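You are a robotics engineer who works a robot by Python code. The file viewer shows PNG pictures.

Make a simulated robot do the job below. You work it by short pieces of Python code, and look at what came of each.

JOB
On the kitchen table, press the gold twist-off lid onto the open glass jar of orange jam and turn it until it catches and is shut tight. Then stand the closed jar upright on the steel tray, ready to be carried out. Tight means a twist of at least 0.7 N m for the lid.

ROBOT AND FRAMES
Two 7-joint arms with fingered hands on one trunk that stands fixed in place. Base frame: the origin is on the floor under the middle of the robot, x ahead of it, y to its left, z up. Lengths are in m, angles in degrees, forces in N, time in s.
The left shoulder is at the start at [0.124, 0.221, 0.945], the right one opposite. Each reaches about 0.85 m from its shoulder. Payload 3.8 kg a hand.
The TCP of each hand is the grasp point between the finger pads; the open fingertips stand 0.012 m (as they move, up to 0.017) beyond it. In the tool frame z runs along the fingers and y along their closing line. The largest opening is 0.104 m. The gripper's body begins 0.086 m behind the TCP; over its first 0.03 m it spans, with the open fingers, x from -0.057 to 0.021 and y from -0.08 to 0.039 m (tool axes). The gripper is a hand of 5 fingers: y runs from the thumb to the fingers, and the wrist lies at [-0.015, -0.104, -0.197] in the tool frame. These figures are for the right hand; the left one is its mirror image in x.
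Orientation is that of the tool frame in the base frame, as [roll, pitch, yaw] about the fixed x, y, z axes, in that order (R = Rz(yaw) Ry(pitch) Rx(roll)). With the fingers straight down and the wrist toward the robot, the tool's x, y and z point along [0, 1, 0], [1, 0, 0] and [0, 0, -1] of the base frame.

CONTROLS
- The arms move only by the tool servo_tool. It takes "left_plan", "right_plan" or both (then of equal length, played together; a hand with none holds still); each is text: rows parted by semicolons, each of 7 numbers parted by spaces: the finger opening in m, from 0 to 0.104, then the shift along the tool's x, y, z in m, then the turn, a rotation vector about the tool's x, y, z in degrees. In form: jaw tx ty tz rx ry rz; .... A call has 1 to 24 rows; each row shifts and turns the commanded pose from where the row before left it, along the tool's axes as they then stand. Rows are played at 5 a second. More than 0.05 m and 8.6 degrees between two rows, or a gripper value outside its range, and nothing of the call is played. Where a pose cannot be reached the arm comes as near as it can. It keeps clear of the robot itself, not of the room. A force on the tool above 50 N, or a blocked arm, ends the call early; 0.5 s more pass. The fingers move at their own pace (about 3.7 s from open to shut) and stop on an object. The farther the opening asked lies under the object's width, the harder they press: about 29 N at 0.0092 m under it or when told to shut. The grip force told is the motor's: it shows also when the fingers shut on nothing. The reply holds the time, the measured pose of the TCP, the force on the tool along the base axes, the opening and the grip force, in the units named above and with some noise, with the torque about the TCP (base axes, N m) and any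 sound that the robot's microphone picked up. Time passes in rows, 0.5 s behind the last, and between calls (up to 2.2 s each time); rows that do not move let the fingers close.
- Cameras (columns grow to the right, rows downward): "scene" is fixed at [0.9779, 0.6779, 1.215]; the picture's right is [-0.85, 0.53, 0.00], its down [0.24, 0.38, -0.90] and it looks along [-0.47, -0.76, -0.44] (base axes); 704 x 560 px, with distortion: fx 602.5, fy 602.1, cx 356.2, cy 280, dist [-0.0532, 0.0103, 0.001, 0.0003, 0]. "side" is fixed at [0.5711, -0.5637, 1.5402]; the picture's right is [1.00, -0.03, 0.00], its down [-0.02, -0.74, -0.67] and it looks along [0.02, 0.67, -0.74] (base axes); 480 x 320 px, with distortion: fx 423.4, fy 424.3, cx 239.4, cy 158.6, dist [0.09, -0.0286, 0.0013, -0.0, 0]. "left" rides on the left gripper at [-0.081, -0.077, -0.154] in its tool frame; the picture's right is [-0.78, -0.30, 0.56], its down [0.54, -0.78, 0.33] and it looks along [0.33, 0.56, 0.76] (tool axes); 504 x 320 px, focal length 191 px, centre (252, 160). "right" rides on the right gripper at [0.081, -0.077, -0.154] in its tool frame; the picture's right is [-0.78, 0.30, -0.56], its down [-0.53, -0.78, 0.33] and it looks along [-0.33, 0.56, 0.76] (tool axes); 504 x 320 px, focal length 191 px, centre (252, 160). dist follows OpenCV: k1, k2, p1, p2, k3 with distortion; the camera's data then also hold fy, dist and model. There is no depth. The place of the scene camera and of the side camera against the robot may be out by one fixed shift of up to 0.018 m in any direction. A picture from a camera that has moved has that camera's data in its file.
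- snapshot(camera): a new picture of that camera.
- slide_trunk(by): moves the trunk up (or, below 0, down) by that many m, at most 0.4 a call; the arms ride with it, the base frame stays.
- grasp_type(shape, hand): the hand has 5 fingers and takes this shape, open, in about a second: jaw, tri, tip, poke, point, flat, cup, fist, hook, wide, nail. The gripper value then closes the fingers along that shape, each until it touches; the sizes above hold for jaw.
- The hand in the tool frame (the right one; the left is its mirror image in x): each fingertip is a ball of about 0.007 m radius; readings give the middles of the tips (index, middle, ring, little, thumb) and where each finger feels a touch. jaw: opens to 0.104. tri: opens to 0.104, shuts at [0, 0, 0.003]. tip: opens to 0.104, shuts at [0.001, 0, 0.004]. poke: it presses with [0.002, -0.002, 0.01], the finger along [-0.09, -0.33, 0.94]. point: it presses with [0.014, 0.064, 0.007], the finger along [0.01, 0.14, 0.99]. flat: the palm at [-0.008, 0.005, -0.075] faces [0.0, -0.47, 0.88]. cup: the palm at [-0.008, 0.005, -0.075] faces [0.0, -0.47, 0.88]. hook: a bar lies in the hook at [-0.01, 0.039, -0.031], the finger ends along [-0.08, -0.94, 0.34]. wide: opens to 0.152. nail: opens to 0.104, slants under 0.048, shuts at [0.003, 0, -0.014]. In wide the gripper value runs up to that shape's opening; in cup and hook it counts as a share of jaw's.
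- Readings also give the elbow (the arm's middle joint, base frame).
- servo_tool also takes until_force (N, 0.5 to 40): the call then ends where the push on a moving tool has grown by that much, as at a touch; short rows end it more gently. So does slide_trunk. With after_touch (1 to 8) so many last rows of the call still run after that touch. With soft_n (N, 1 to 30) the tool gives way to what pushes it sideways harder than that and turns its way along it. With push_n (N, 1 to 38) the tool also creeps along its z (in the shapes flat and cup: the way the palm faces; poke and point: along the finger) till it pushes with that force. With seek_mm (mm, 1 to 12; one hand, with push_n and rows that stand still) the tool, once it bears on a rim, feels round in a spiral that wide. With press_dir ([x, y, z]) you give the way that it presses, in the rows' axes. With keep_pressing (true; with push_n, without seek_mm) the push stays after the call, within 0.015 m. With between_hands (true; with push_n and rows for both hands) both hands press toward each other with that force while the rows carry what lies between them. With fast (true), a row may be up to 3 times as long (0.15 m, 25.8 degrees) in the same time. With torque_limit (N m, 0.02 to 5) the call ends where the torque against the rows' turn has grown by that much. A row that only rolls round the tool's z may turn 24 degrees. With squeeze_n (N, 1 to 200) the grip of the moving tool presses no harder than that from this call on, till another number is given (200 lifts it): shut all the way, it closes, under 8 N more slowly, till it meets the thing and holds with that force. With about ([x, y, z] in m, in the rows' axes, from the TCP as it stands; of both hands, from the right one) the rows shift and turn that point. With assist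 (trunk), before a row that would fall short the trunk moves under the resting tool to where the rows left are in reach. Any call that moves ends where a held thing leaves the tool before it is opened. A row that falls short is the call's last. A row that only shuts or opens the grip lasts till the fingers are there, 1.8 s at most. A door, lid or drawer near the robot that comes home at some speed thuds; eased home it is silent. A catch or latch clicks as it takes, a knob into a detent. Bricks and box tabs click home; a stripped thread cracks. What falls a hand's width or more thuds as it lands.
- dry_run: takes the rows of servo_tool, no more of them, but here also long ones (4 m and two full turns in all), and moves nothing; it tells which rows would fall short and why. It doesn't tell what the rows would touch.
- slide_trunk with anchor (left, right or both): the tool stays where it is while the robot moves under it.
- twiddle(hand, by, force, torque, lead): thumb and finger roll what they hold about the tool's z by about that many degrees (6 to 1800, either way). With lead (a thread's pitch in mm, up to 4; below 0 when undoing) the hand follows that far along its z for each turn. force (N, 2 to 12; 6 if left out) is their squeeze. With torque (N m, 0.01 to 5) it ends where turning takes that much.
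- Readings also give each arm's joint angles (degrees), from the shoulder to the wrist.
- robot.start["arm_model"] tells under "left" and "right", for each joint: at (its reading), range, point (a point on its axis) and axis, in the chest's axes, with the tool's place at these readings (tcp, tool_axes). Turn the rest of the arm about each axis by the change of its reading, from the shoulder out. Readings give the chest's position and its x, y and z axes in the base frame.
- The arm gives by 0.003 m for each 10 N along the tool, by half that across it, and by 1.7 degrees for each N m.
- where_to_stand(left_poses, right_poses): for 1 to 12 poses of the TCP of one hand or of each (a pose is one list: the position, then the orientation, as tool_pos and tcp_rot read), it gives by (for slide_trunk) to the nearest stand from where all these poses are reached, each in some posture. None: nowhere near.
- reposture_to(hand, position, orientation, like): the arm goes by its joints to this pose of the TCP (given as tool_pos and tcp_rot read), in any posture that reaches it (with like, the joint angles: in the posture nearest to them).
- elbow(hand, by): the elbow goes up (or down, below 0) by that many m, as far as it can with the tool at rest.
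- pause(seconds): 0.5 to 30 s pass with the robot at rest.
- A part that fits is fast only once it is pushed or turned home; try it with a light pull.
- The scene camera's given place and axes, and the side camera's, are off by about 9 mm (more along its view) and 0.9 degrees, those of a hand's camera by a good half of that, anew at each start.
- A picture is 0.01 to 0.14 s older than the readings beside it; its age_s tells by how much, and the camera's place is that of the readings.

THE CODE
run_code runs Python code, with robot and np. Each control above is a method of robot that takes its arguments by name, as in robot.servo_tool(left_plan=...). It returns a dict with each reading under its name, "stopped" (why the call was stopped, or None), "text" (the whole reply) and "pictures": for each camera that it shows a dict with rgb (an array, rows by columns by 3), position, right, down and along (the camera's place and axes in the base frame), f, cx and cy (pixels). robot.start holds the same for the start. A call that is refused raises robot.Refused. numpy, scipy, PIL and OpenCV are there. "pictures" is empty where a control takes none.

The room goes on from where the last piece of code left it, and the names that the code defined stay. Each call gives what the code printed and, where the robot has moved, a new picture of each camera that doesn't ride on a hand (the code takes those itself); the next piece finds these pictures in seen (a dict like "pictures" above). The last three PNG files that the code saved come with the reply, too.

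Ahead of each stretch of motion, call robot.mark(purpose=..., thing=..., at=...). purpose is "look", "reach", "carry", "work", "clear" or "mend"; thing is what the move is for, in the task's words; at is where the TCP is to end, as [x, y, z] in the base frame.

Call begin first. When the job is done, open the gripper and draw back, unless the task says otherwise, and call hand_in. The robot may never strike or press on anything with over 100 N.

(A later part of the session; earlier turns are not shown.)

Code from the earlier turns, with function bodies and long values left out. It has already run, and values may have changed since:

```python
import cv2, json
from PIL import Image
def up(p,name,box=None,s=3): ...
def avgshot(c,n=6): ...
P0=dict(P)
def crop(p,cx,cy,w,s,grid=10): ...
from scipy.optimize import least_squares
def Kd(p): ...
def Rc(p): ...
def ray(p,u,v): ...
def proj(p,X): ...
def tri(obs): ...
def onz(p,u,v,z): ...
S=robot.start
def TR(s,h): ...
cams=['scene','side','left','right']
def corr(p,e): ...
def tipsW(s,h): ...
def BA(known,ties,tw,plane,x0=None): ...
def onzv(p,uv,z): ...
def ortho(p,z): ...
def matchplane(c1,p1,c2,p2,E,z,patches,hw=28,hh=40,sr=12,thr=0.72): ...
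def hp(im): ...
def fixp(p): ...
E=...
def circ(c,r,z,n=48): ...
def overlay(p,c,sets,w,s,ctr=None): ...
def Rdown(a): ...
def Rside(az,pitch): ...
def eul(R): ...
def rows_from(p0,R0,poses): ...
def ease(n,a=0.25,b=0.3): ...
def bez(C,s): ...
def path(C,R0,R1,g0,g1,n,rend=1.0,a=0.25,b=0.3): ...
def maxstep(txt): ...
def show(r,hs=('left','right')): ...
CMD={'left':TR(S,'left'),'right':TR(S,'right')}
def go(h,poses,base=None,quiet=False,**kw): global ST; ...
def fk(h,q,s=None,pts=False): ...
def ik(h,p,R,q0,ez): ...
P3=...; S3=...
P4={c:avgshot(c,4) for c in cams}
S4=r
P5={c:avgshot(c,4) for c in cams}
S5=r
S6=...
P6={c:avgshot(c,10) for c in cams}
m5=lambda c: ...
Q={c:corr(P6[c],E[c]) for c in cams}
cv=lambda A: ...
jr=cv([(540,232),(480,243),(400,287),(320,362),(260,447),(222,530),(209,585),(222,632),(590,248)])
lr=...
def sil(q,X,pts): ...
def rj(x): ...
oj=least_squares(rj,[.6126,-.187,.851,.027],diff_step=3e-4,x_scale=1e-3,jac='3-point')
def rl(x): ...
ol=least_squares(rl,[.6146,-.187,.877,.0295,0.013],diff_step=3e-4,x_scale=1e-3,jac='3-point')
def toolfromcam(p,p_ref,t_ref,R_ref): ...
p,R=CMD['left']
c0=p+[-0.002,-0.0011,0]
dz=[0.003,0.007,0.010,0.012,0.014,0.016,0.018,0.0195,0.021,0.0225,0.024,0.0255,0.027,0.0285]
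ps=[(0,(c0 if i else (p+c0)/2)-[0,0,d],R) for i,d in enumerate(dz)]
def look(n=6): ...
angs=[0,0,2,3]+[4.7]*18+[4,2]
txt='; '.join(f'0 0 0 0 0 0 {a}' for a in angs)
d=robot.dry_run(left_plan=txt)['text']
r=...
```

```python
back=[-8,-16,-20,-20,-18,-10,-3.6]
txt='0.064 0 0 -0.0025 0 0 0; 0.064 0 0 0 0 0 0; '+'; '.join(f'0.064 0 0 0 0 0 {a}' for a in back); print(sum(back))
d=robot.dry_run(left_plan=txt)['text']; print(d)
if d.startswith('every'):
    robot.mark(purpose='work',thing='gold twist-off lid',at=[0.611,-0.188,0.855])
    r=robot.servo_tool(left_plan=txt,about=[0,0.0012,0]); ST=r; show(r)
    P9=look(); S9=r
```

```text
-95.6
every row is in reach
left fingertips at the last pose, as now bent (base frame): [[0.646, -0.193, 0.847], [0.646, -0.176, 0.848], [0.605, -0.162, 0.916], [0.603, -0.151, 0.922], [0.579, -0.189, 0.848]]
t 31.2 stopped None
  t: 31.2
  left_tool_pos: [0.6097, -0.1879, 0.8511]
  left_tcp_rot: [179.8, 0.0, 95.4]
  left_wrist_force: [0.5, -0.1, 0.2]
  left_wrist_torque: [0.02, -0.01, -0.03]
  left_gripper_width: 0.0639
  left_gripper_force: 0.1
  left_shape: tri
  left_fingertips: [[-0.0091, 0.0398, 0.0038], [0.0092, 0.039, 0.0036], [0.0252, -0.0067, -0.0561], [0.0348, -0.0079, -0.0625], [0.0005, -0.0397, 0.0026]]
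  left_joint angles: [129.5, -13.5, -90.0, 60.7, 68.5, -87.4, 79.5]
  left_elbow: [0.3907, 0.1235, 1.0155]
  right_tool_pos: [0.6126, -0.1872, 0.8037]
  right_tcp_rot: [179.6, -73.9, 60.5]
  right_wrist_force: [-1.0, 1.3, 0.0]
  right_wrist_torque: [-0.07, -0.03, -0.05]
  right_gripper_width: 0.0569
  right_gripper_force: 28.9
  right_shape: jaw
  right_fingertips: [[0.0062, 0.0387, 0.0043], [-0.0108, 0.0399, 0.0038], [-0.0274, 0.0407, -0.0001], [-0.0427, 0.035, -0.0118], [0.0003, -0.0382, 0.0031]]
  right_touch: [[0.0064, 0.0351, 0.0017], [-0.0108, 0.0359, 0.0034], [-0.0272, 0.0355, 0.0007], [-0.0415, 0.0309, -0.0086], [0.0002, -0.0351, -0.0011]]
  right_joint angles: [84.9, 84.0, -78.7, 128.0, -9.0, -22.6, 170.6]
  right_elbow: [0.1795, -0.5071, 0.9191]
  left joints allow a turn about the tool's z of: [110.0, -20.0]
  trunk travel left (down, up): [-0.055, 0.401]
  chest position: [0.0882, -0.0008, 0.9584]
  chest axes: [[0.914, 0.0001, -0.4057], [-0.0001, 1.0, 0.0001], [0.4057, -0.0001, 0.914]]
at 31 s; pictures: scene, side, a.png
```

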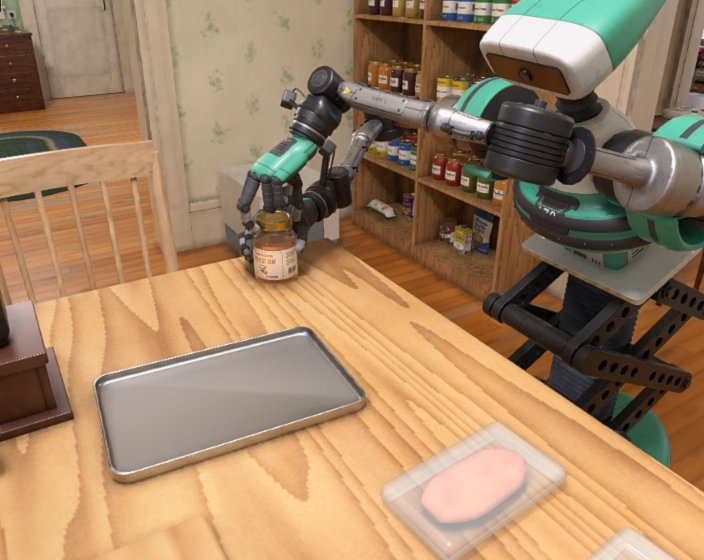

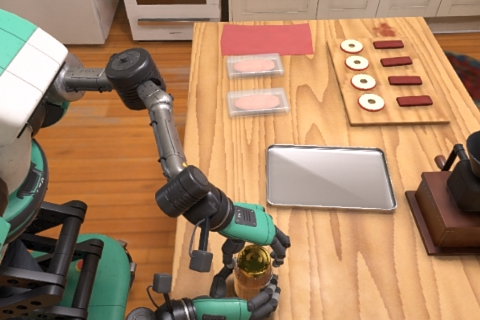

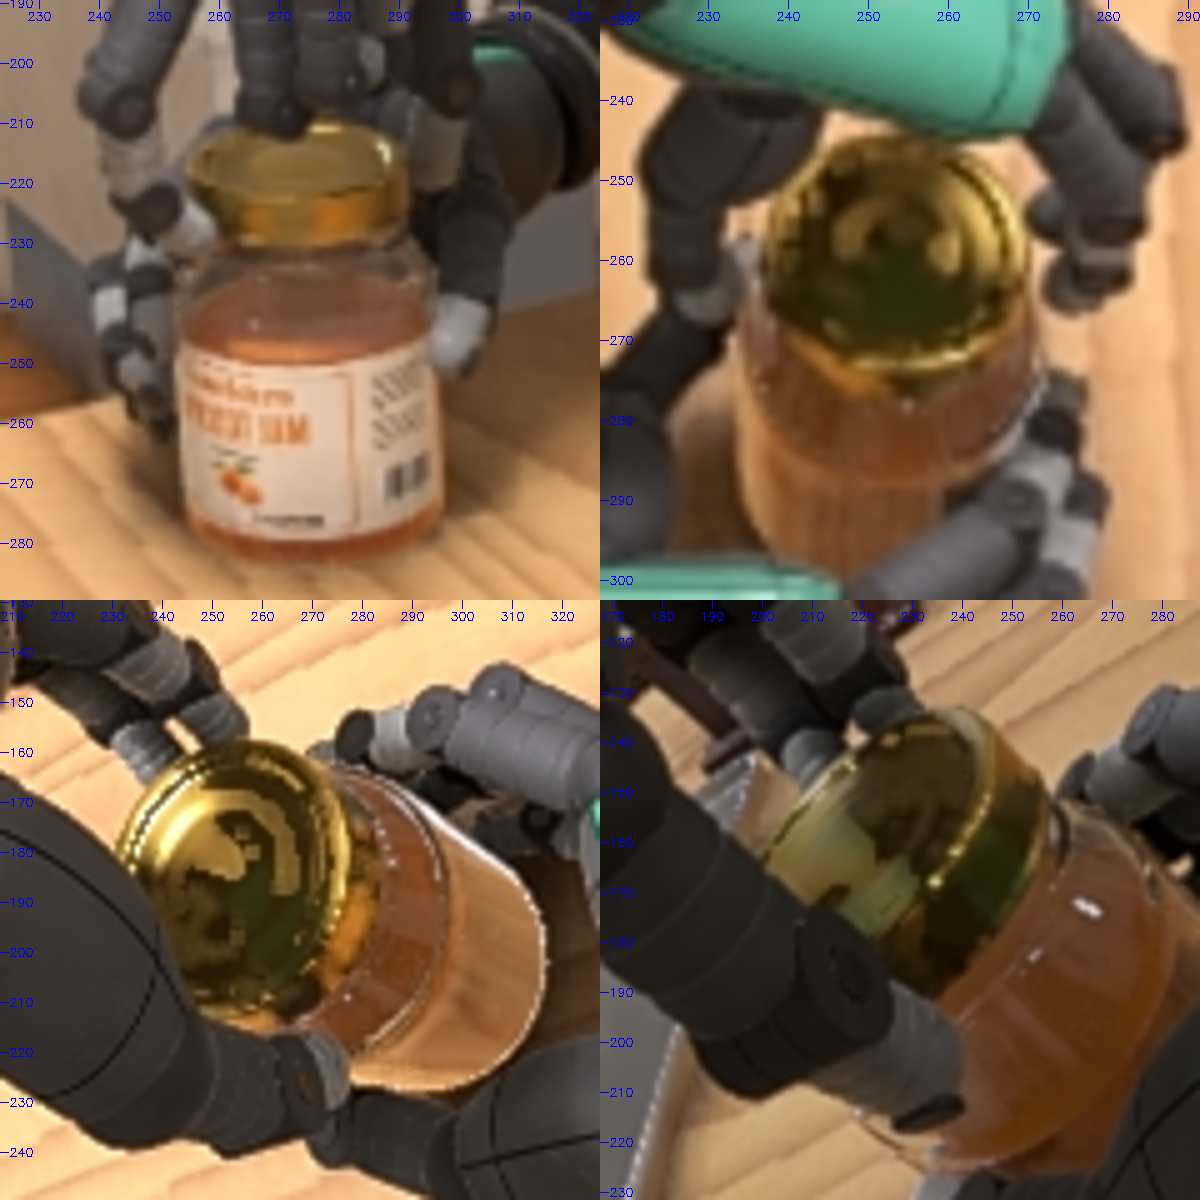

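```python
robot.mark(purpose='work',thing='gold twist-off lid',at=[0.611,-0.188,0.854])
r=robot.servo_tool(left_plan='0.060 0 0.0007 -0.0042 0 0 0; 0 0 0 0 0 0 0'); show(r,('left',))
angs=[0,2,3]+[4.4]*19+[4,2.5]; print(sum(angs))
txt='; '.join(f'0 0 0 0 0 0 {a}' for a in angs)
d=robot.dry_run(left_plan=txt)['text']; print(d)
if d.startswith('every') and r['left_gripper_force']>20:
    r=robot.servo_tool(left_plan=txt,push_n=12,torque_limit=0.6,about=[0,0.0012,0]); show(r)
ST=r; P10=look(); S10=r
```

```text
t 32.5 stopped None
  t: 32.5
  left_tool_pos: [0.6108, -0.188, 0.8553]
  left_tcp_rot: [180.0, -0.2, 95.2]
  left_wrist_force: [-1.0, 1.4, 0.7]
  left_wrist_torque: [-0.02, -0.01, 0.02]
  left_gripper_width: 0.0481
  left_gripper_force: 28.5
  left_shape: tri
  left_fingertips: [[-0.0092, 0.0351, 0.0043], [0.0089, 0.0344, 0.004], [0.0249, -0.0076, -0.06], [0.0367, -0.0074, -0.0656], [0.0006, -0.0327, 0.003]]
  left_touch: [[-0.0076, 0.0307, 0.0042], [0.0091, 0.0301, 0.0027], -, -, [-0.0005, -0.0296, 0.0036]]
  left_joint angles: [129.7, -13.6, -89.7, 60.4, 68.6, -87.6, 79.0]
  left_elbow: [0.3928, 0.1217, 1.0165]
  left joints allow a turn about the tool's z of: [100.0, -20.0]
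  trunk travel left (down, up): [-0.055, 0.401]
  chest position: [0.088, -0.0007, 0.9584]
  chest axes: [[0.9141, 0.0, -0.4056], [0.0, 1.0, 0.0], [0.4056, 0.0, 0.9141]]
95.10000000000001
every row is in reach
left fingertips at the last pose, as now bent (base frame): [[0.602, -0.223, 0.852], [0.62, -0.222, 0.852], [0.636, -0.181, 0.916], [0.647, -0.181, 0.922], [0.612, -0.155, 0.853]]
t 37.6 stopped None
  t: 37.6
  left_tool_pos: [0.6107, -0.1878, 0.8527]
  left_tcp_rot: [179.8, -0.3, 0.6]
  left_wrist_force: [1.4, 0.4, 10.7]
  left_wrist_torque: [-0.09, 0.05, 0.0]
  left_gripper_width: 0.0471
  left_gripper_force: 28.8
  left_shape: tri
  left_fingertips: [[-0.0082, 0.0337, 0.0052], [0.0082, 0.0339, 0.003], [0.0257, -0.0039, -0.0659], [0.0369, -0.0048, -0.0709], [0.0018, -0.0321, 0.0029]]
  left_touch: [[-0.0077, 0.0303, 0.0042], [0.0075, 0.0289, 0.0036], -, -, [0.0004, -0.0292, 0.0023]]
  left_joint angles: [115.5, -9.1, -67.3, 44.6, 96.9, -76.7, -37.1]
  left_elbow: [0.4075, 0.1487, 0.9595]
  right_tool_pos: [0.6123, -0.1871, 0.8037]
  right_tcp_rot: [179.1, -74.0, 60.8]
  right_wrist_force: [0.3, -0.5, 0.4]
  right_wrist_torque: [-0.08, -0.03, -0.03]
  right_gripper_width: 0.0569
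  right_gripper_force: 29.0
  right_shape: jaw
  right_fingertips: [[0.0062, 0.0387, 0.0043], [-0.0108, 0.0399, 0.0038], [-0.0274, 0.0407, -0.0001], [-0.0427, 0.035, -0.0118], [0.0001, -0.0388, 0.0026]]
  right_touch: [[0.006, 0.0347, 0.002], [-0.0106, 0.0363, 0.0024], [-0.0271, 0.0356, 0.0007], [-0.0423, 0.0302, -0.0097], [0.0, -0.0349, -0.0012]]
  right_joint angles: [84.8, 83.9, -78.7, 127.9, -9.0, -22.7, 170.7]
  right_elbow: [0.1795, -0.5071, 0.9191]
  left joints allow a turn about the tool's z of: [10.0, -110.0]
  trunk travel left (down, up): [-0.055, 0.401]
  chest position: [0.0882, 0.0006, 0.959]
  chest axes: [[0.9143, 0.0, -0.4049], [0.0, 1.0, -0.0001], [0.4049, 0.0001, 0.9143]]
at 38 s; pictures: scene, side, a.png
```

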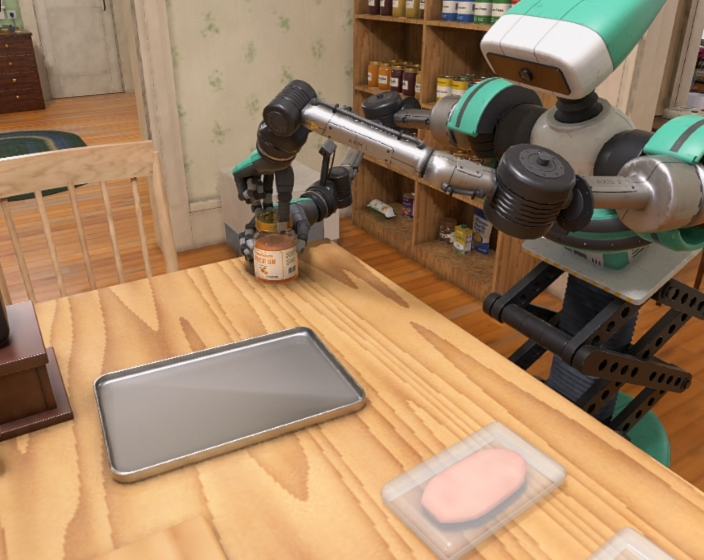

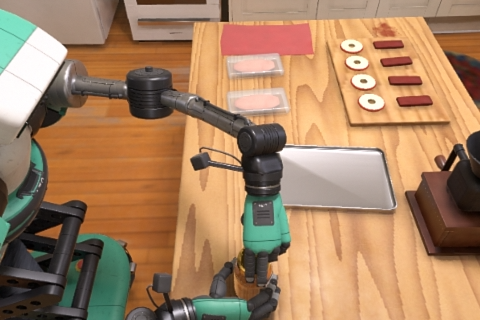

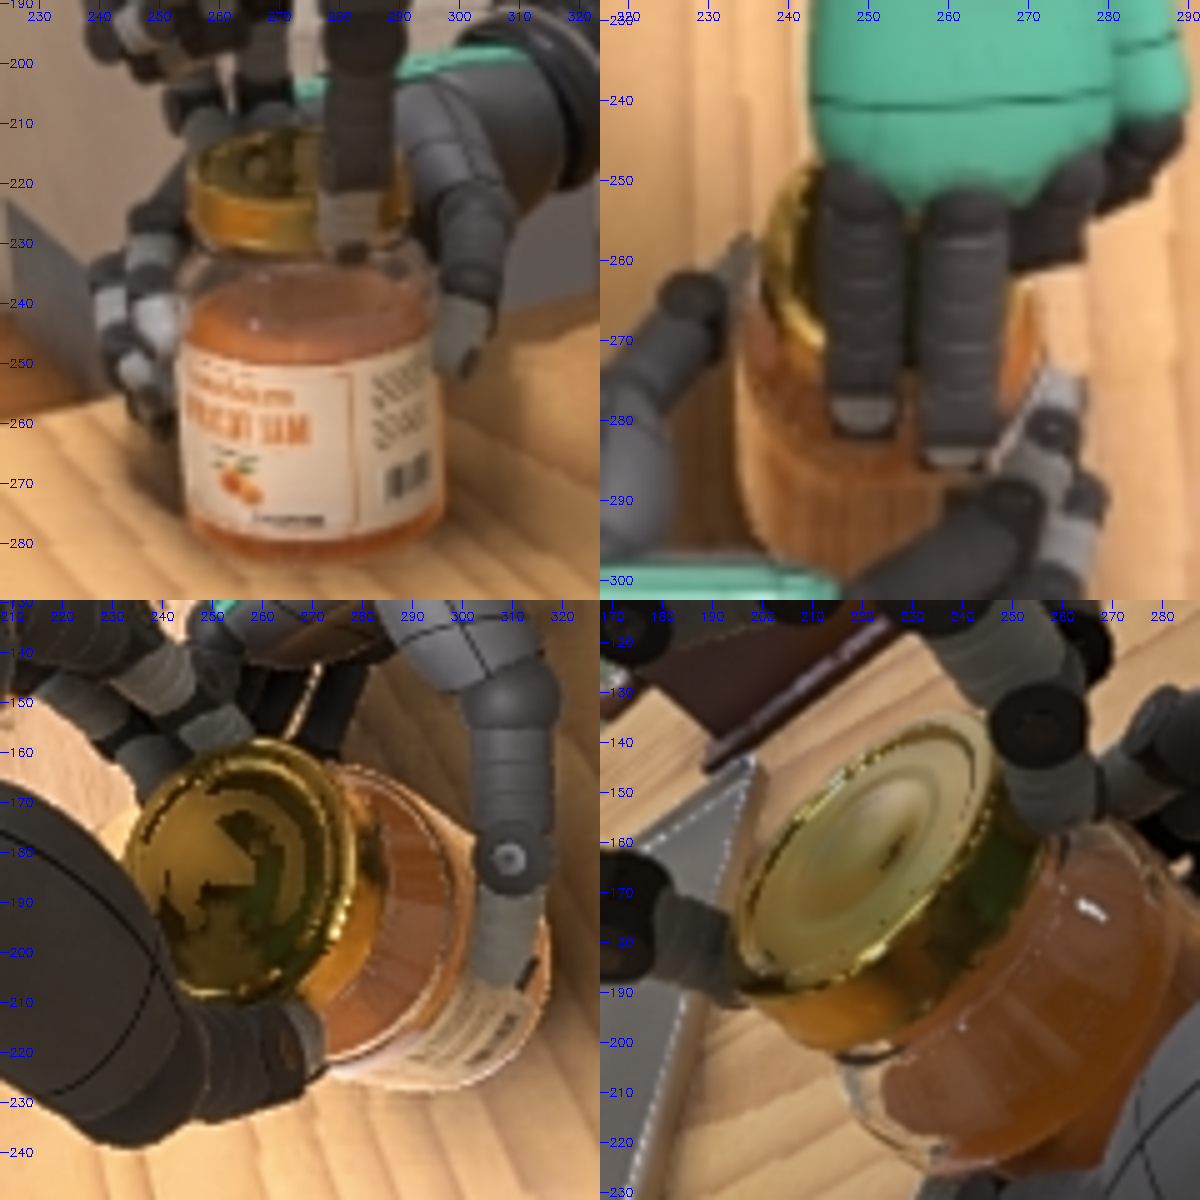

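```python
def regrip(zwant,rise=(0.005,0.003),xy=(0.6106,-0.1880)):
    global ST
    yaw=ST['left_tcp_rot'][2]; tot=95.0-yaw
    back=np.array([8,16,20,20,18,10,3.6]); back=-back/back.sum()*tot
    txt=f'0.064 0 0 {-rise[0]} 0 0 0; 0.064 0 0 {-rise[1]} 0 0 0; '+'; '.join(f'0.064 0 0 0 0 0 {a:.2f}' for a in back)
    d=robot.dry_run(left_plan=txt)['text']
    assert d.startswith('every'),d
    r=robot.servo_tool(left_plan=txt,about=[0,0.0012,0]); ST=r
    print(r['stopped'],r['left_tool_pos'],r['left_tcp_rot'],r['left_wrist_force'])
    assert not r['stopped']
    t,R=TR(r,'left'); dv=np.array([xy[0],xy[1],zwant])-t; dv[:2]*=0.5; dv=R.T@dv
    r=robot.servo_tool(left_plan=f'0.058 {dv[0]:.4f} {dv[1]:.4f} {dv[2]:.4f} 0 0 0; 0 0 0 0 0 0 0'); ST=r
    print(r['stopped'],r['left_tool_pos'],r['left_tcp_rot'],r['left_wrist_force'],r['left_wrist_torque'],r['left_gripper_force'],r.get('left_touch'))
    assert not r['stopped'] and r['left_gripper_force']>20
def stroke(lim=0.6,push=8):
    global ST
    angs=[0,2,3]+[4.4]*19+[4,2.5]
    txt='; '.join(f'0 0 0 0 0 0 {a}' for a in angs)
    d=robot.dry_run(left_plan=txt)['text']; assert d.startswith('every'),d
    r=robot.servo_tool(left_plan=txt,push_n=push,torque_limit=lim,about=[0,0.0012,0]); ST=r; show(r); return r
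robot.mark(purpose='work',thing='gold twist-off lid',at=[0.611,-0.188,0.854])
regrip(0.8555)
r=stroke()
P11=look(); S11=r
```

```text
None [0.6112, -0.1878, 0.8541] [179.6, 0.1, 94.5] [-0.5, -0.1, 0.5]
None [0.6111, -0.1889, 0.8546] [179.6, 0.0, 94.2] [-0.6, -0.5, -0.1] [0.01, 0.03, -0.01] 28.9 [[-0.0081, 0.0312, 0.0042], [0.008, 0.0301, 0.0034], None, None, [-0.0006, -0.0298, 0.0028]]
t 46.0 stopped stopped in row 19 (left hand): the torque grew by the amount asked; the commanded pose is now the measured one
  t: 46.0
  left_tool_pos: [0.614, -0.1883, 0.8548]
  left_tcp_rot: [179.6, -0.1, 24.7]
  left_wrist_force: [-0.8, -1.2, 2.1]
  left_wrist_torque: [0.05, 0.0, 0.5]
  left_gripper_width: 0.0471
  left_gripper_force: 29.2
  left_shape: tri
  left_fingertips: [[-0.0102, 0.0351, 0.0039], [0.01, 0.0345, 0.0041], [0.0247, -0.0045, -0.0658], [0.0372, -0.0042, -0.0695], [-0.0025, -0.0331, 0.0027]]
  left_touch: [[-0.0077, 0.0332, 0.0043], [0.0081, 0.0296, 0.0044], -, -, [-0.0025, -0.028, 0.0027]]
  left_joint angles: [118.2, -1.1, -76.2, 62.3, 88.3, -66.8, -1.7]
  left_elbow: [0.4115, 0.1854, 0.9733]
  right_tool_pos: [0.6127, -0.187, 0.8035]
  right_tcp_rot: [178.2, -73.5, 60.1]
  right_wrist_force: [0.8, 0.8, 0.2]
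  right_wrist_torque: [-0.13, -0.04, -0.5]
  right_gripper_width: 0.0569
  right_gripper_force: 29.2
  right_shape: jaw
  right_fingertips: [[0.0062, 0.0387, 0.0043], [-0.0108, 0.0399, 0.0038], [-0.0274, 0.0407, -0.0001], [-0.0427, 0.035, -0.0118], [0.0008, -0.0387, 0.003]]
  right_touch: [[0.0059, 0.0347, 0.0038], [-0.0114, 0.0351, 0.0031], [-0.0272, 0.0349, 0.0007], [-0.043, 0.031, -0.0098], [0.0012, -0.0351, -0.0001]]
  right_joint angles: [84.8, 83.8, -78.8, 128.8, -8.8, -25.4, 170.3]
  right_elbow: [0.18, -0.5093, 0.919]
  left joints allow a turn about the tool's z of: [30.0, -90.0]
  trunk travel left (down, up): [-0.055, 0.401]
  chest position: [0.0878, -0.001, 0.9593]
  chest axes: [[0.9141, 0.0, -0.4055], [0.0, 1.0, 0.0], [0.4055, 0.0, 0.9141]]
  stopped in row 19 (left hand): the torque grew by the amount asked; the commanded pose is now the measured one
at 46 s; pictures: scene, side, a.png
```

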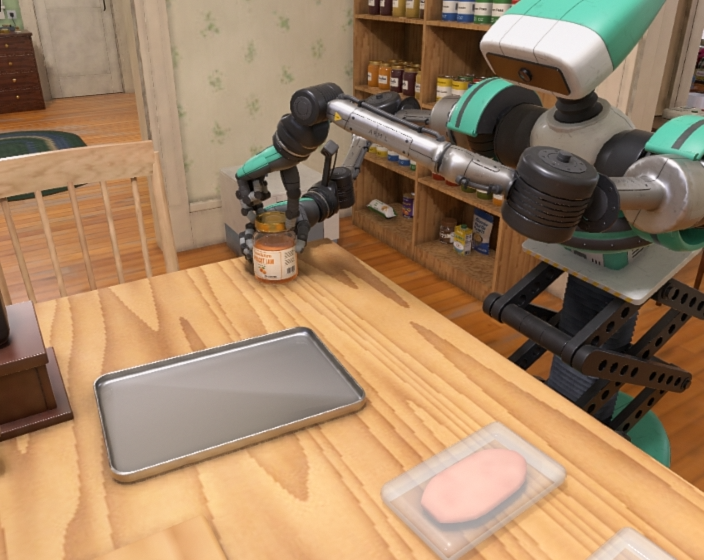

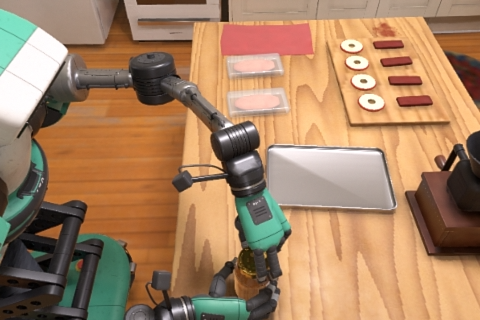

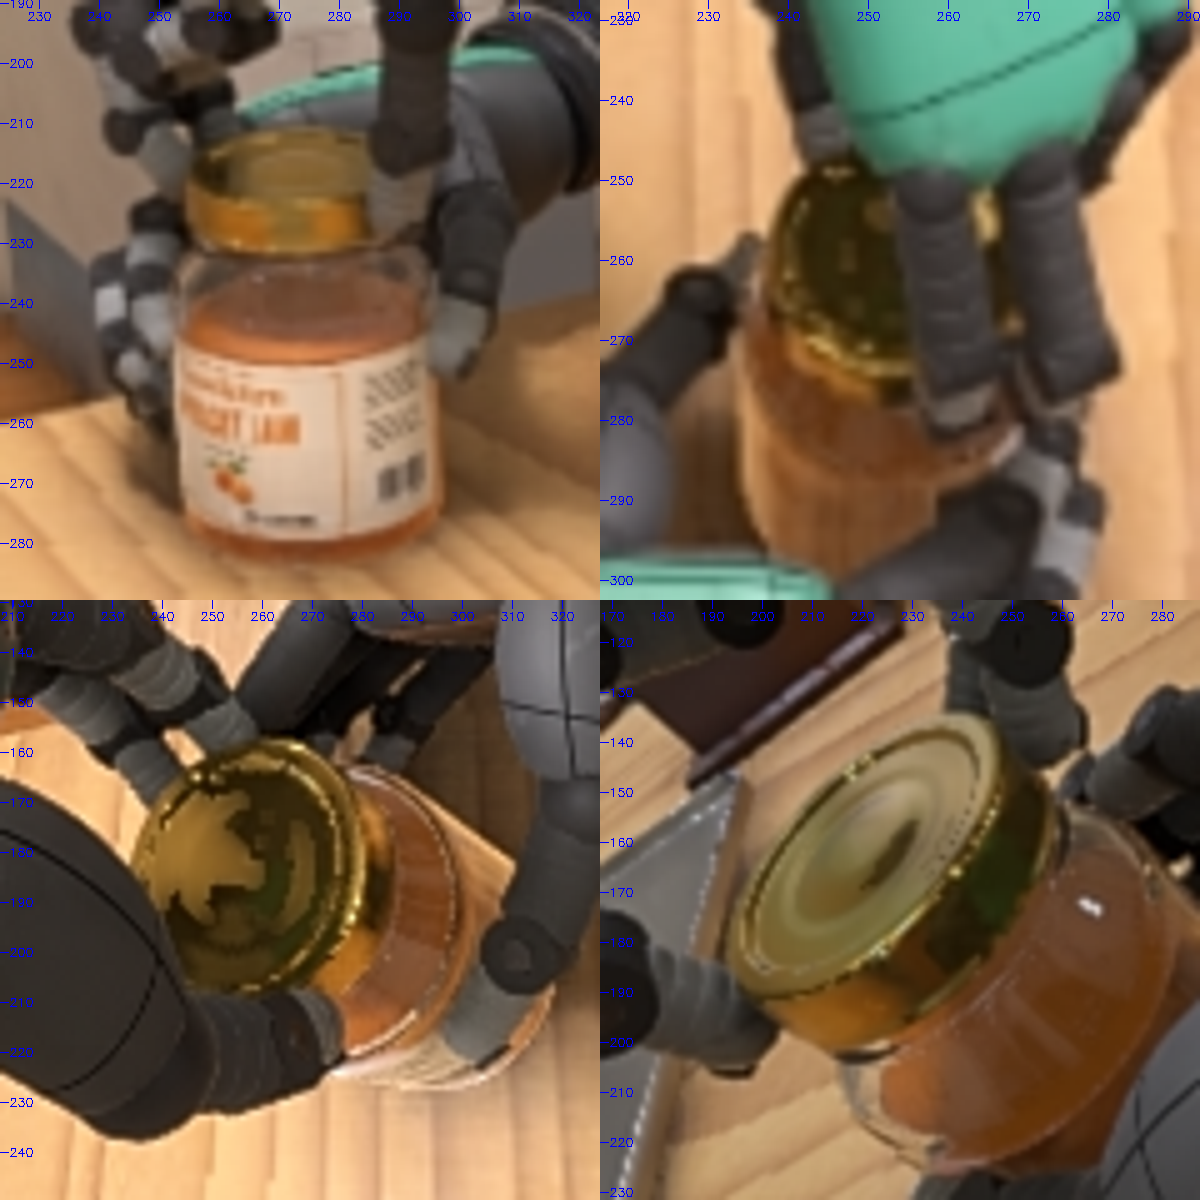

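```python
robot.mark(purpose='work',thing='gold twist-off lid',at=[0.613,-0.188,0.854])
txt='; '.join(['0 0 0 0 0 0 1.2']*16)
d=robot.dry_run(left_plan=txt)['text']; assert d.startswith('every'),d
r=robot.servo_tool(left_plan=txt,push_n=8,torque_limit=0.5,about=[0,0.0012,0]); ST=r; show(r)
P12=look(); S12=r
```

```text
t 51.2 stopped stopped in row 14 (left hand): the torque grew by the amount asked; the commanded pose is now the measured one
  t: 51.2
  left_tool_pos: [0.6151, -0.1886, 0.8527]
  left_tcp_rot: [179.0, -0.3, 12.7]
  left_wrist_force: [-2.3, -0.4, 1.0]
  left_wrist_torque: [-0.04, 0.03, 0.8]
  left_gripper_width: 0.0468
  left_gripper_force: 29.4
  left_shape: tri
  left_fingertips: [[-0.0102, 0.0351, 0.0039], [0.0095, 0.0345, 0.0037], [0.0247, -0.0045, -0.0658], [0.0372, -0.0042, -0.0695], [0.001, -0.0328, 0.0032]]
  left_touch: [[-0.0079, 0.0318, 0.0039], [0.0073, 0.0301, 0.0041], -, -, [0.0016, -0.0289, 0.0027]]
  left_joint angles: [116.0, -4.0, -71.8, 54.9, 93.4, -70.0, -19.9]
  left_elbow: [0.4132, 0.1731, 0.961]
  right_tool_pos: [0.6135, -0.1882, 0.8036]
  right_tcp_rot: [178.2, -73.3, 57.9]
  right_wrist_force: [1.2, 0.8, 1.7]
  right_wrist_torque: [-0.06, 0.07, -0.75]
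  right_gripper_width: 0.0553
  right_gripper_force: 28.6
  right_shape: jaw
  right_fingertips: [[0.0062, 0.0387, 0.0043], [-0.0108, 0.0399, 0.0038], [-0.0274, 0.0407, -0.0001], [-0.0422, 0.0346, -0.013], [0.0008, -0.0387, 0.003]]
  right_touch: [[0.0056, 0.0349, 0.0026], [-0.0103, 0.0361, 0.0023], [-0.0272, 0.035, 0.0014], -, [0.0009, -0.0349, 0.0]]
  right_joint angles: [84.6, 83.3, -78.8, 129.9, -8.3, -29.3, 169.9]
  right_elbow: [0.1815, -0.5097, 0.9168]
  left joints allow a turn about the tool's z of: [20.0, -100.0]
  trunk travel left (down, up): [-0.055, 0.401]
  chest position: [0.0877, -0.0008, 0.9594]
  chest axes: [[0.9141, -0.0001, -0.4054], [0.0, 1.0, -0.0003], [0.4054, 0.0002, 0.9141]]
  stopped in row 14 (left hand): the torque grew by the amount asked; the commanded pose is now the measured one
at 51 s; pictures: scene, side, a.png
```

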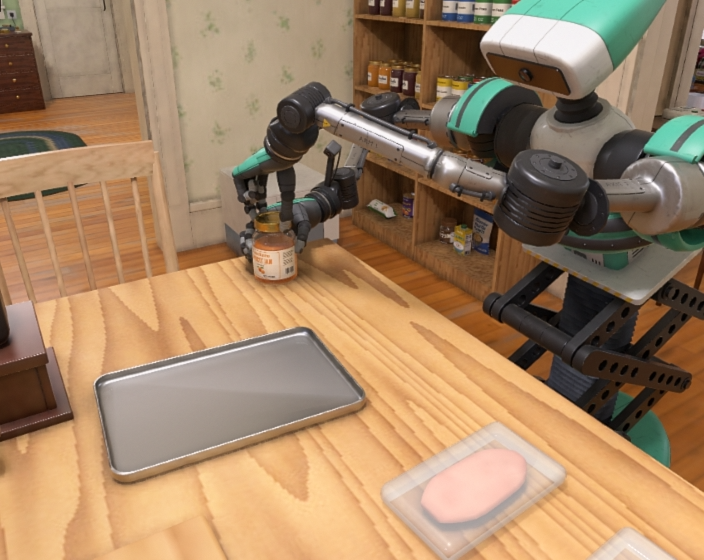

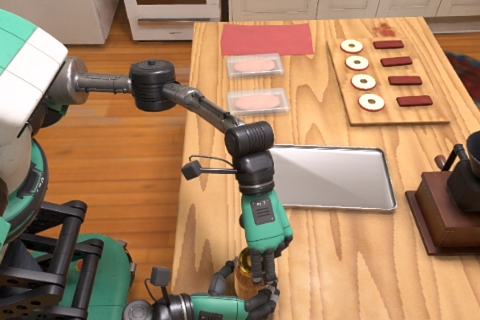

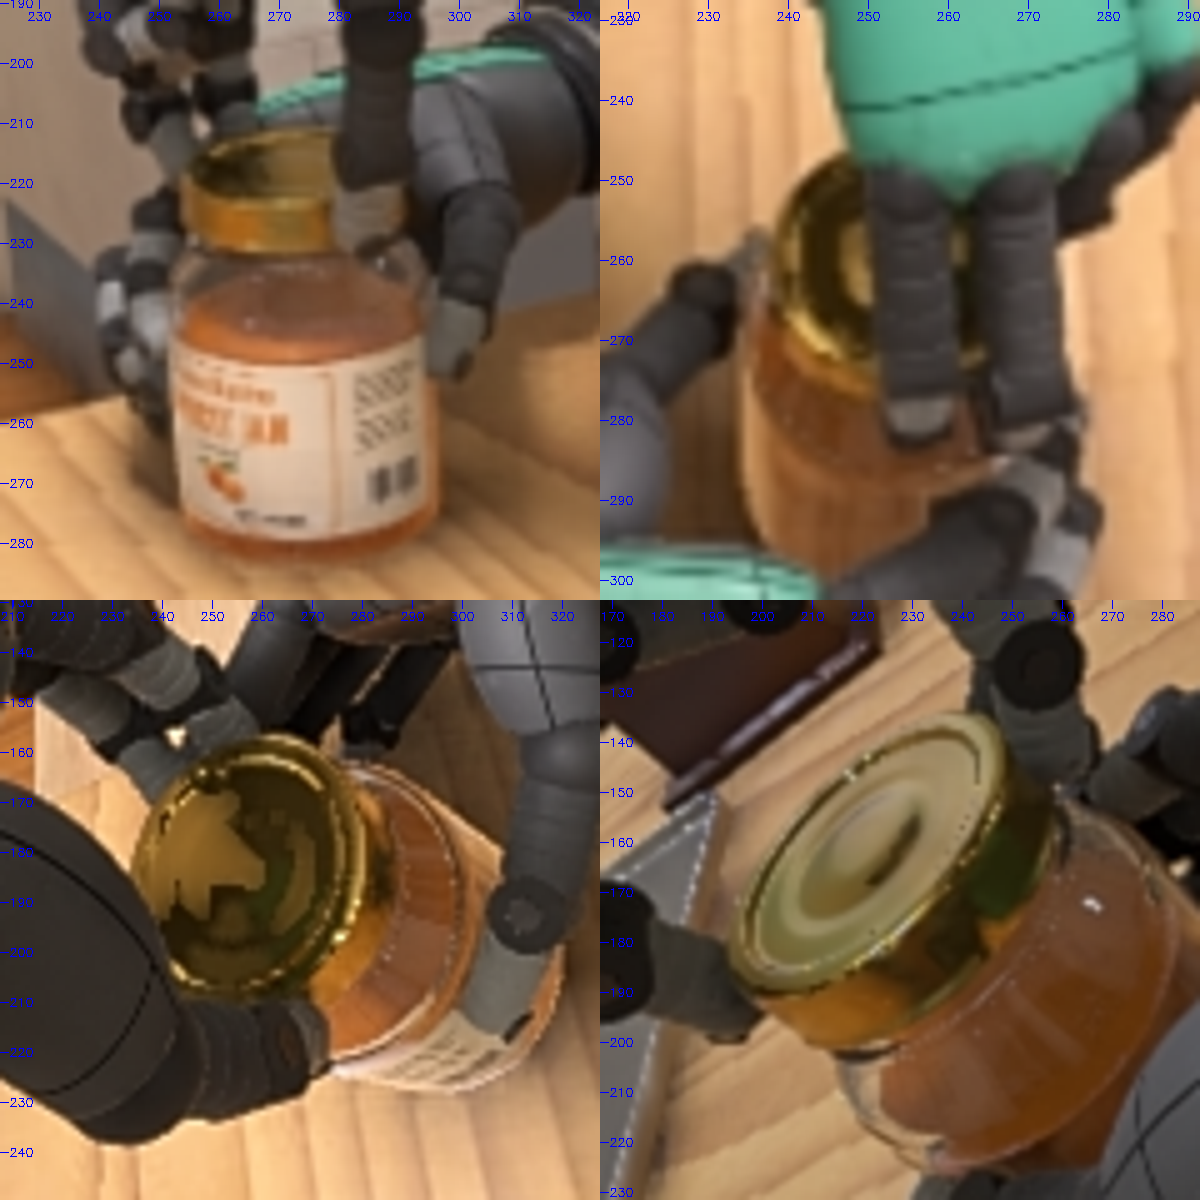

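```python
p,R=TR(ST,'left'); CMD['left']=(p,R)
home=np.array([0.50,0.24,0.97]); Rh=Rdown(-5)
pp_=path([p,p+[0,0,0.13],p+[-0.03,0.12,0.13],home],R,Rh,0.068,0.09,16,a=0.3,b=0.3)
ps=[(0.068,p,R)]+pp_
txt=rows_from(p,R,ps); print(maxstep(txt)); d=robot.dry_run(left_plan=txt)['text']; print(d)
if d.startswith('every'):
    robot.mark(purpose='clear',thing='gold twist-off lid',at=home.tolist())
    r=robot.servo_tool(left_plan=txt); ST=r; CMD['left']=(home,Rh); show(r)
    P13=look(); S13=r
    print({k:v for k,v in r.items() if k.startswith('right')})
```

```text
(17, np.float64(0.04557352411214213), np.float64(6.451769214719324))
every row is in reach
left fingertips at the last pose, as now bent (base frame): [[0.544, 0.23, 0.967], [0.545, 0.249, 0.967], [0.51, 0.269, 1.037], [0.51, 0.281, 1.041], [0.478, 0.248, 0.968]]
t 55.9 stopped None
  t: 55.9
  left_tool_pos: [0.511, 0.2444, 0.9701]
  left_tcp_rot: [179.9, -0.1, 83.6]
  left_wrist_force: [-0.3, 0.1, 0.4]
  left_wrist_torque: [-0.04, 0.03, 0.01]
  left_gripper_width: 0.0897
  left_gripper_force: 0.0
  left_shape: tri
  left_fingertips: [[-0.0092, 0.0513, 0.0038], [0.0086, 0.052, 0.0043], [0.0251, -0.0077, -0.0561], [0.0375, -0.0081, -0.0614], [0.0008, -0.0523, 0.0032]]
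  left_joint angles: [144.2, 72.2, -81.3, 119.4, 92.0, -90.3, 42.0]
  left_elbow: [0.2214, 0.4895, 1.0055]
  right_tool_pos: [0.6115, -0.1876, 0.8043]
  right_tcp_rot: [179.0, -73.5, 58.6]
  right_wrist_force: [-0.3, -0.5, 3.2]
  right_wrist_torque: [0.0, 0.11, -0.03]
  right_gripper_width: 0.0556
  right_gripper_force: 29.2
  right_shape: jaw
  right_fingertips: [[0.0062, 0.0387, 0.0043], [-0.0108, 0.0399, 0.0038], [-0.0273, 0.0399, 0.0014], [-0.0417, 0.0352, -0.0118], [0.0001, -0.0378, 0.0024]]
  right_touch: [[0.0056, 0.0351, 0.0021], [-0.0111, 0.0365, 0.0031], [-0.0269, 0.0351, 0.0018], [-0.0407, 0.0318, -0.009], [0.0001, -0.0347, -0.0012]]
  right_joint angles: [84.7, 83.7, -78.7, 129.3, -8.1, -26.7, 169.8]
  right_elbow: [0.1794, -0.509, 0.9191]
  left joints allow a turn about the tool's z of: [120.0, -70.0]
  trunk travel left (down, up): [-0.055, 0.401]
  chest position: [0.0876, -0.0009, 0.9595]
  chest axes: [[0.9143, 0.0, -0.4051], [0.0, 1.0, -0.0001], [0.4051, 0.0001, 0.9143]]
{'right_tool_pos': [0.6115, -0.1876, 0.8043], 'right_tcp_rot': [179.0, -73.5, 58.6], 'right_wrist_force': [-0.3, -0.5, 3.2], 'right_wrist_torque': [0.0, 0.11, -0.03], 'right_gripper_width': 0.0556, 'right_gripper_force': 29.2, 'right_shape': 'jaw', 'right_fingertips': [[0.0062, 0.0387, 0.0043], [-0.0108, 0.0399, 0.0038], [-0.0273, 0.0399, 0.0014], [-0.0417, 0.0352, -0.0118], [0.0001, -0.0378, 0.0024]], 'right_touch': [[0.0056, 0.0351, 0.0021], [-0.0111, 0.0365, 0.0031], [-0.0269, 0.0351, 0.0018], [-0.0407, 0.0318, -0.009], [0.0001, -0.0347, -0.0012]], 'right_joint angles': [84.7, 83.7, -78.7, 129.3, -8.1, -26.7, 169.8], 'right_elbow': [0.1794, -0.509, 0.9191]}
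at 56 s; pictures: scene, side, a.png
```

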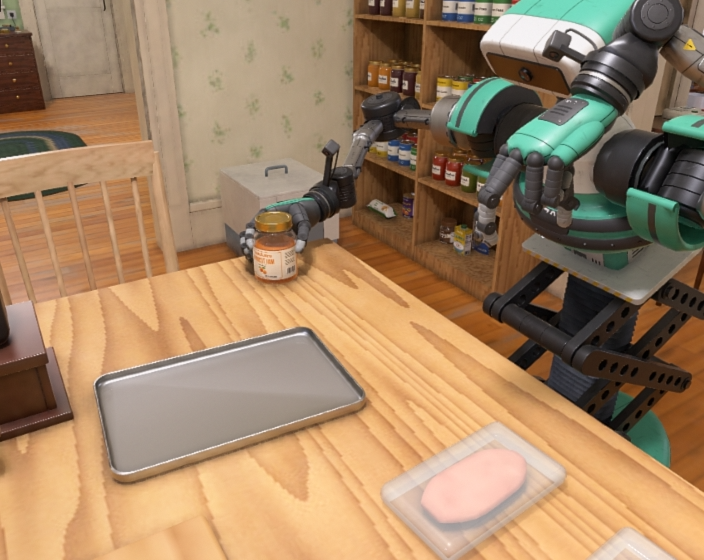

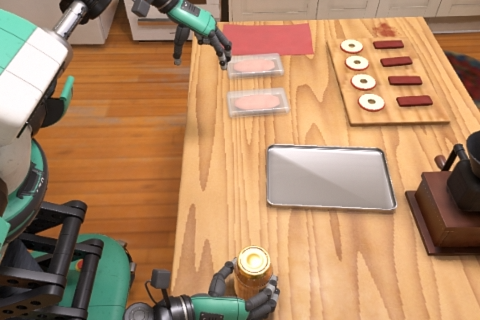

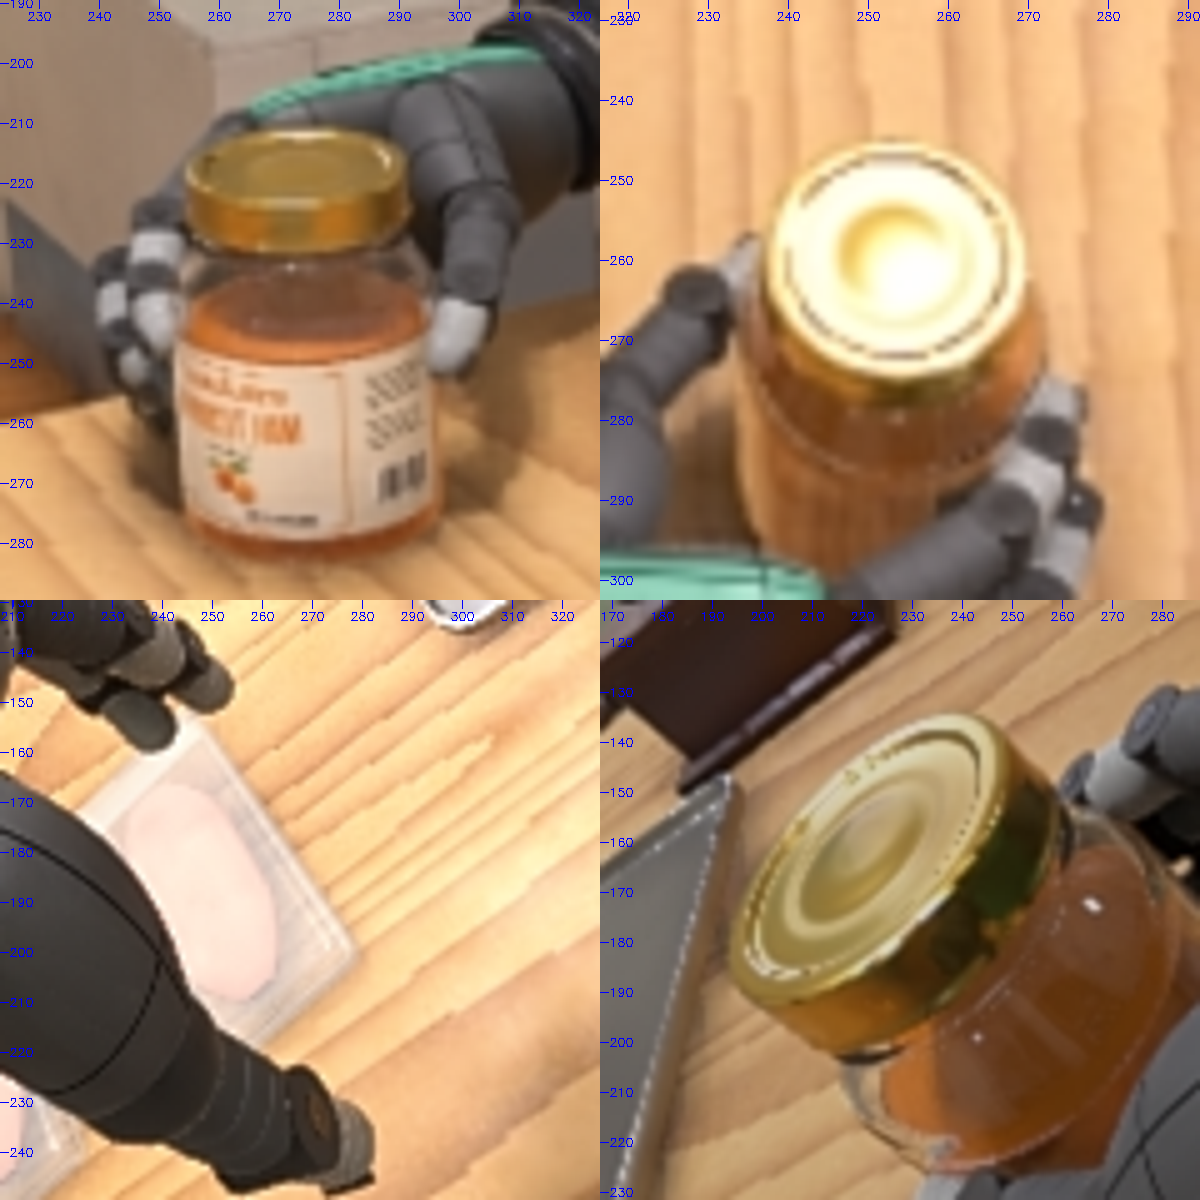

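```python
p,R=TR(ST,'right'); CMD['right']=(p,R); Rup=R.copy(); zup=p[2]
Tt=np.array([0.795,0.083,p[2]+0.016])
ps=path([p,p+[0,0,0.075],Tt+[-0.02,-0.03,0.06],Tt],R,R,0,0,18,a=0.35,b=0.35)
for x in ps: print(x[1],end=' ')
txt=rows_from(p,R,ps); print(maxstep(txt))
ext=[(0,Tt-[0,0,0.008],R),(0,Tt-[0,0,0.016],R)]
d=robot.dry_run(right_plan=rows_from(p,R,ps+ext))['text']; print(d)
if d.startswith('every'):
    robot.mark(purpose='carry',thing='closed jar',at=[0.795,0.083,0.806])
    r=go('right',ps)
    P14={c:avgshot(c,4) for c in cams}; S14=r
    t_=TR(r,'right')[0]
    uv=[proj(corr(P14[c],E[c]),t_)[0] for c in('scene','side')]
    Image.fromarray(np.hstack([crop(P14['scene'],*uv[0].astype(int),200,4,20),crop(P14['side'],*uv[1].astype(int),160,5,20)])).save('a.png')
```

```text
[ 0.6116 -0.1875  0.8067] [ 0.6124 -0.1862  0.8138] [ 0.6159 -0.1811  0.8242] [ 0.6232 -0.1703  0.8352] [ 0.6343 -0.1541  0.8449] [ 0.6487 -0.1329  0.8527] [ 0.6656 -0.108   0.8585] [ 0.6827 -0.0827  0.8618] [ 0.7    -0.0574  0.8631] [ 0.7172 -0.032   0.8626] [ 0.7344 -0.0066  0.8603] [0.7514 0.0185 0.856 ] [0.7661 0.0401 0.85  ] [0.7777 0.0573 0.8429] [0.7862 0.0699 0.8352] [0.7916 0.0779 0.8278] [0.7943 0.0819 0.8223] [0.795  0.083  0.8203] (18, np.float64(0.030691251196391458), np.float64(0.0))
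every row is in reach
right fingertips at the last pose, as now bent (base frame): [[0.833, 0.066, 0.809], [0.831, 0.062, 0.793], [0.827, 0.055, 0.779], [0.814, 0.044, 0.768], [0.766, 0.105, 0.803]]
(18, np.float64(0.030691251196391458), np.float64(0.0))
t 60.6 stopped None
  t: 60.6
  right_tool_pos: [0.7967, 0.0823, 0.8207]
  right_tcp_rot: [178.8, -73.5, 58.7]
  right_wrist_force: [-0.2, -1.1, -4.5]
  right_wrist_torque: [0.02, 0.02, -0.02]
  right_gripper_width: 0.0556
  right_gripper_force: 29.0
  right_shape: jaw
  right_fingertips: [[0.0062, 0.0387, 0.0043], [-0.0108, 0.0399, 0.0038], [-0.0273, 0.0399, 0.0014], [-0.0417, 0.0352, -0.0118], [0.0006, -0.0379, 0.0034]]
  right_touch: [[0.0062, 0.0352, 0.0024], [-0.0123, 0.0367, 0.0036], [-0.0277, 0.0349, 0.0019], [-0.0416, 0.0312, -0.0084], [-0.0001, -0.0354, -0.0016]]
  right_joint angles: [95.1, 17.4, -76.7, 76.1, 4.5, -39.7, 149.3]
  right_elbow: [0.3995, -0.2803, 0.8573]
  right joints allow a turn about the tool's z of: [100.0, -40.0]
  trunk travel left (down, up): [-0.055, 0.401]
  chest position: [0.0886, -0.0003, 0.9596]
  chest axes: [[0.9138, -0.0001, -0.4063], [0.0, 1.0, -0.0001], [0.4063, 0.0001, 0.9138]]
cmd [0.795  0.083  0.8203] [179.  -73.5  58.6]
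at 61 s; pictures: scene, side, a.png
```

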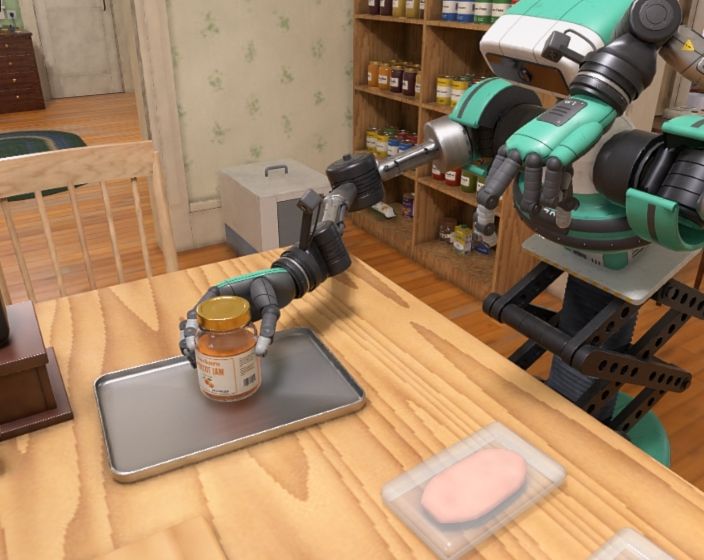

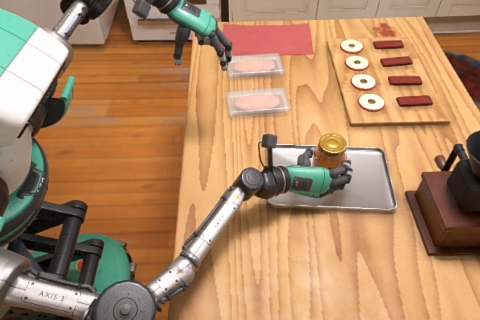

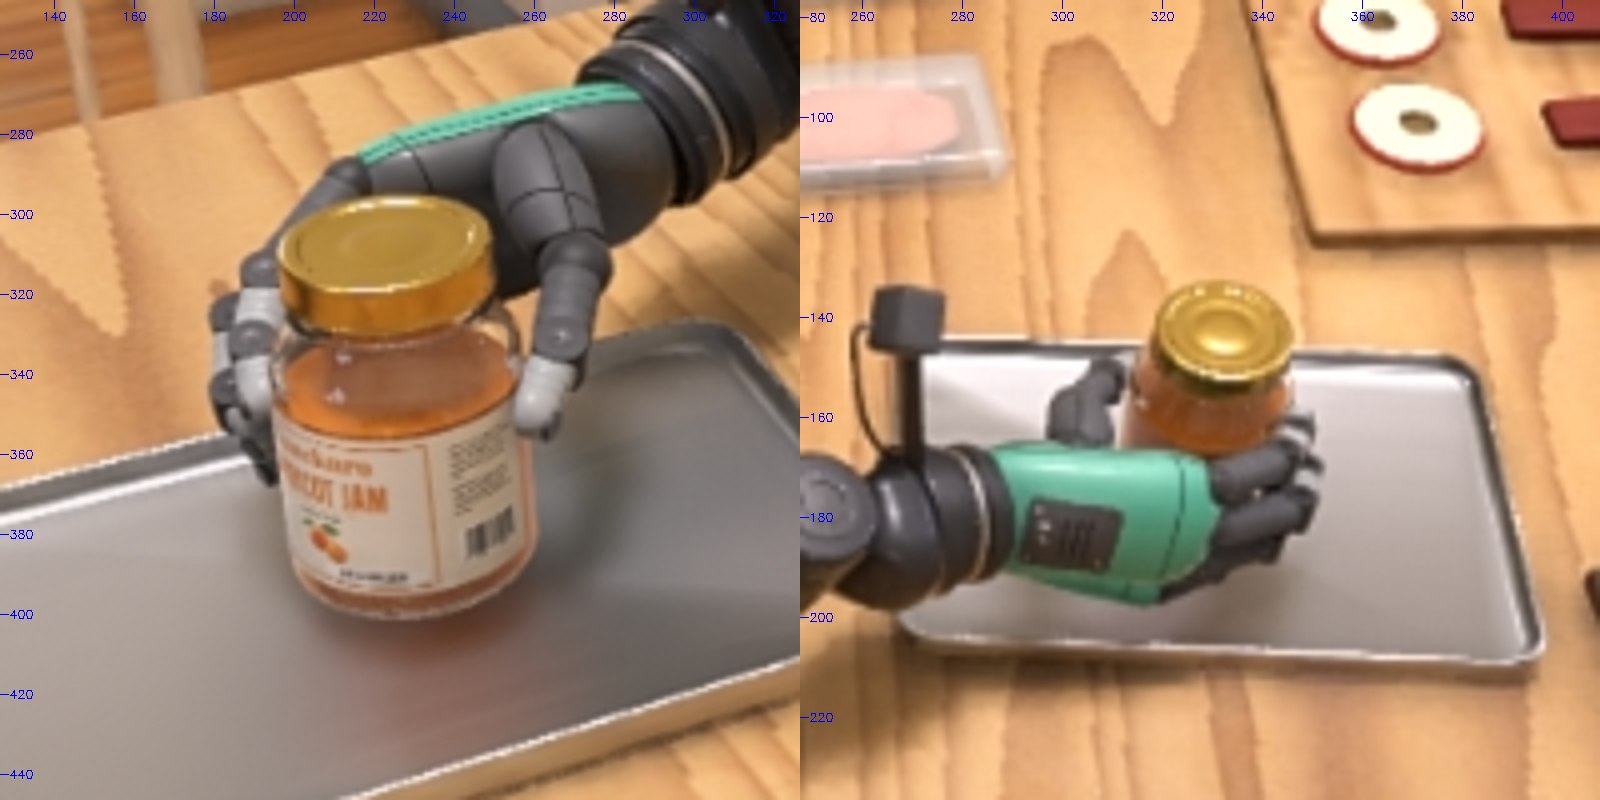

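```python
p,R=CMD['right']
dz=[0.003,0.007,0.010,0.012,0.0135,0.015,0.0165,0.018,0.0195,0.021]
ps=[(0,p-[0,0,d],R) for d in dz]
robot.mark(purpose='carry',thing='closed jar',at=[0.796,0.083,0.806])
r=go('right',ps,until_force=5)
```

```text
(10, np.float64(0.004005695944526993), np.float64(0.0))
t 62.6 stopped stopped in row 7 (right hand): the force on the tool changed by as much as was asked; the commanded pose now lies on the row's line, as far along as the tool got
  t: 62.6
  right_tool_pos: [0.7962, 0.0818, 0.8091]
  right_tcp_rot: [177.7, -73.3, 59.8]
  right_wrist_force: [-0.1, 0.5, 0.0]
  right_wrist_torque: [-0.1, 0.02, -0.01]
  right_gripper_width: 0.0557
  right_gripper_force: 29.1
  right_shape: jaw
  right_fingertips: [[0.0062, 0.0387, 0.0043], [-0.0108, 0.0399, 0.0038], [-0.0273, 0.0399, 0.0014], [-0.0417, 0.0352, -0.0118], [0.0006, -0.0379, 0.0034]]
  right_touch: [[0.0056, 0.0347, 0.0018], [-0.0119, 0.0357, 0.0029], [-0.0271, 0.0353, 0.0019], [-0.0418, 0.0314, -0.0087], [0.0007, -0.035, -0.0009]]
  right_joint angles: [91.4, 16.8, -73.4, 75.7, 2.2, -39.1, 146.9]
  right_elbow: [0.3915, -0.2794, 0.8421]
  right joints allow a turn about the tool's z of: [110.0, -30.0]
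  trunk travel left (down, up): [-0.055, 0.401]
  chest position: [0.0874, -0.0002, 0.959]
  chest axes: [[0.914, -0.0001, -0.4057], [0.0, 1.0, -0.0002], [0.4057, 0.0002, 0.914]]
  stopped in row 7 (right hand): the force on the tool changed by as much as was asked; the commanded pose now lies on the row's line, as far along as the tool got
cmd [0.795  0.083  0.7993] [179.  -73.5  58.6]
at 63 s; pictures: scene, side
```

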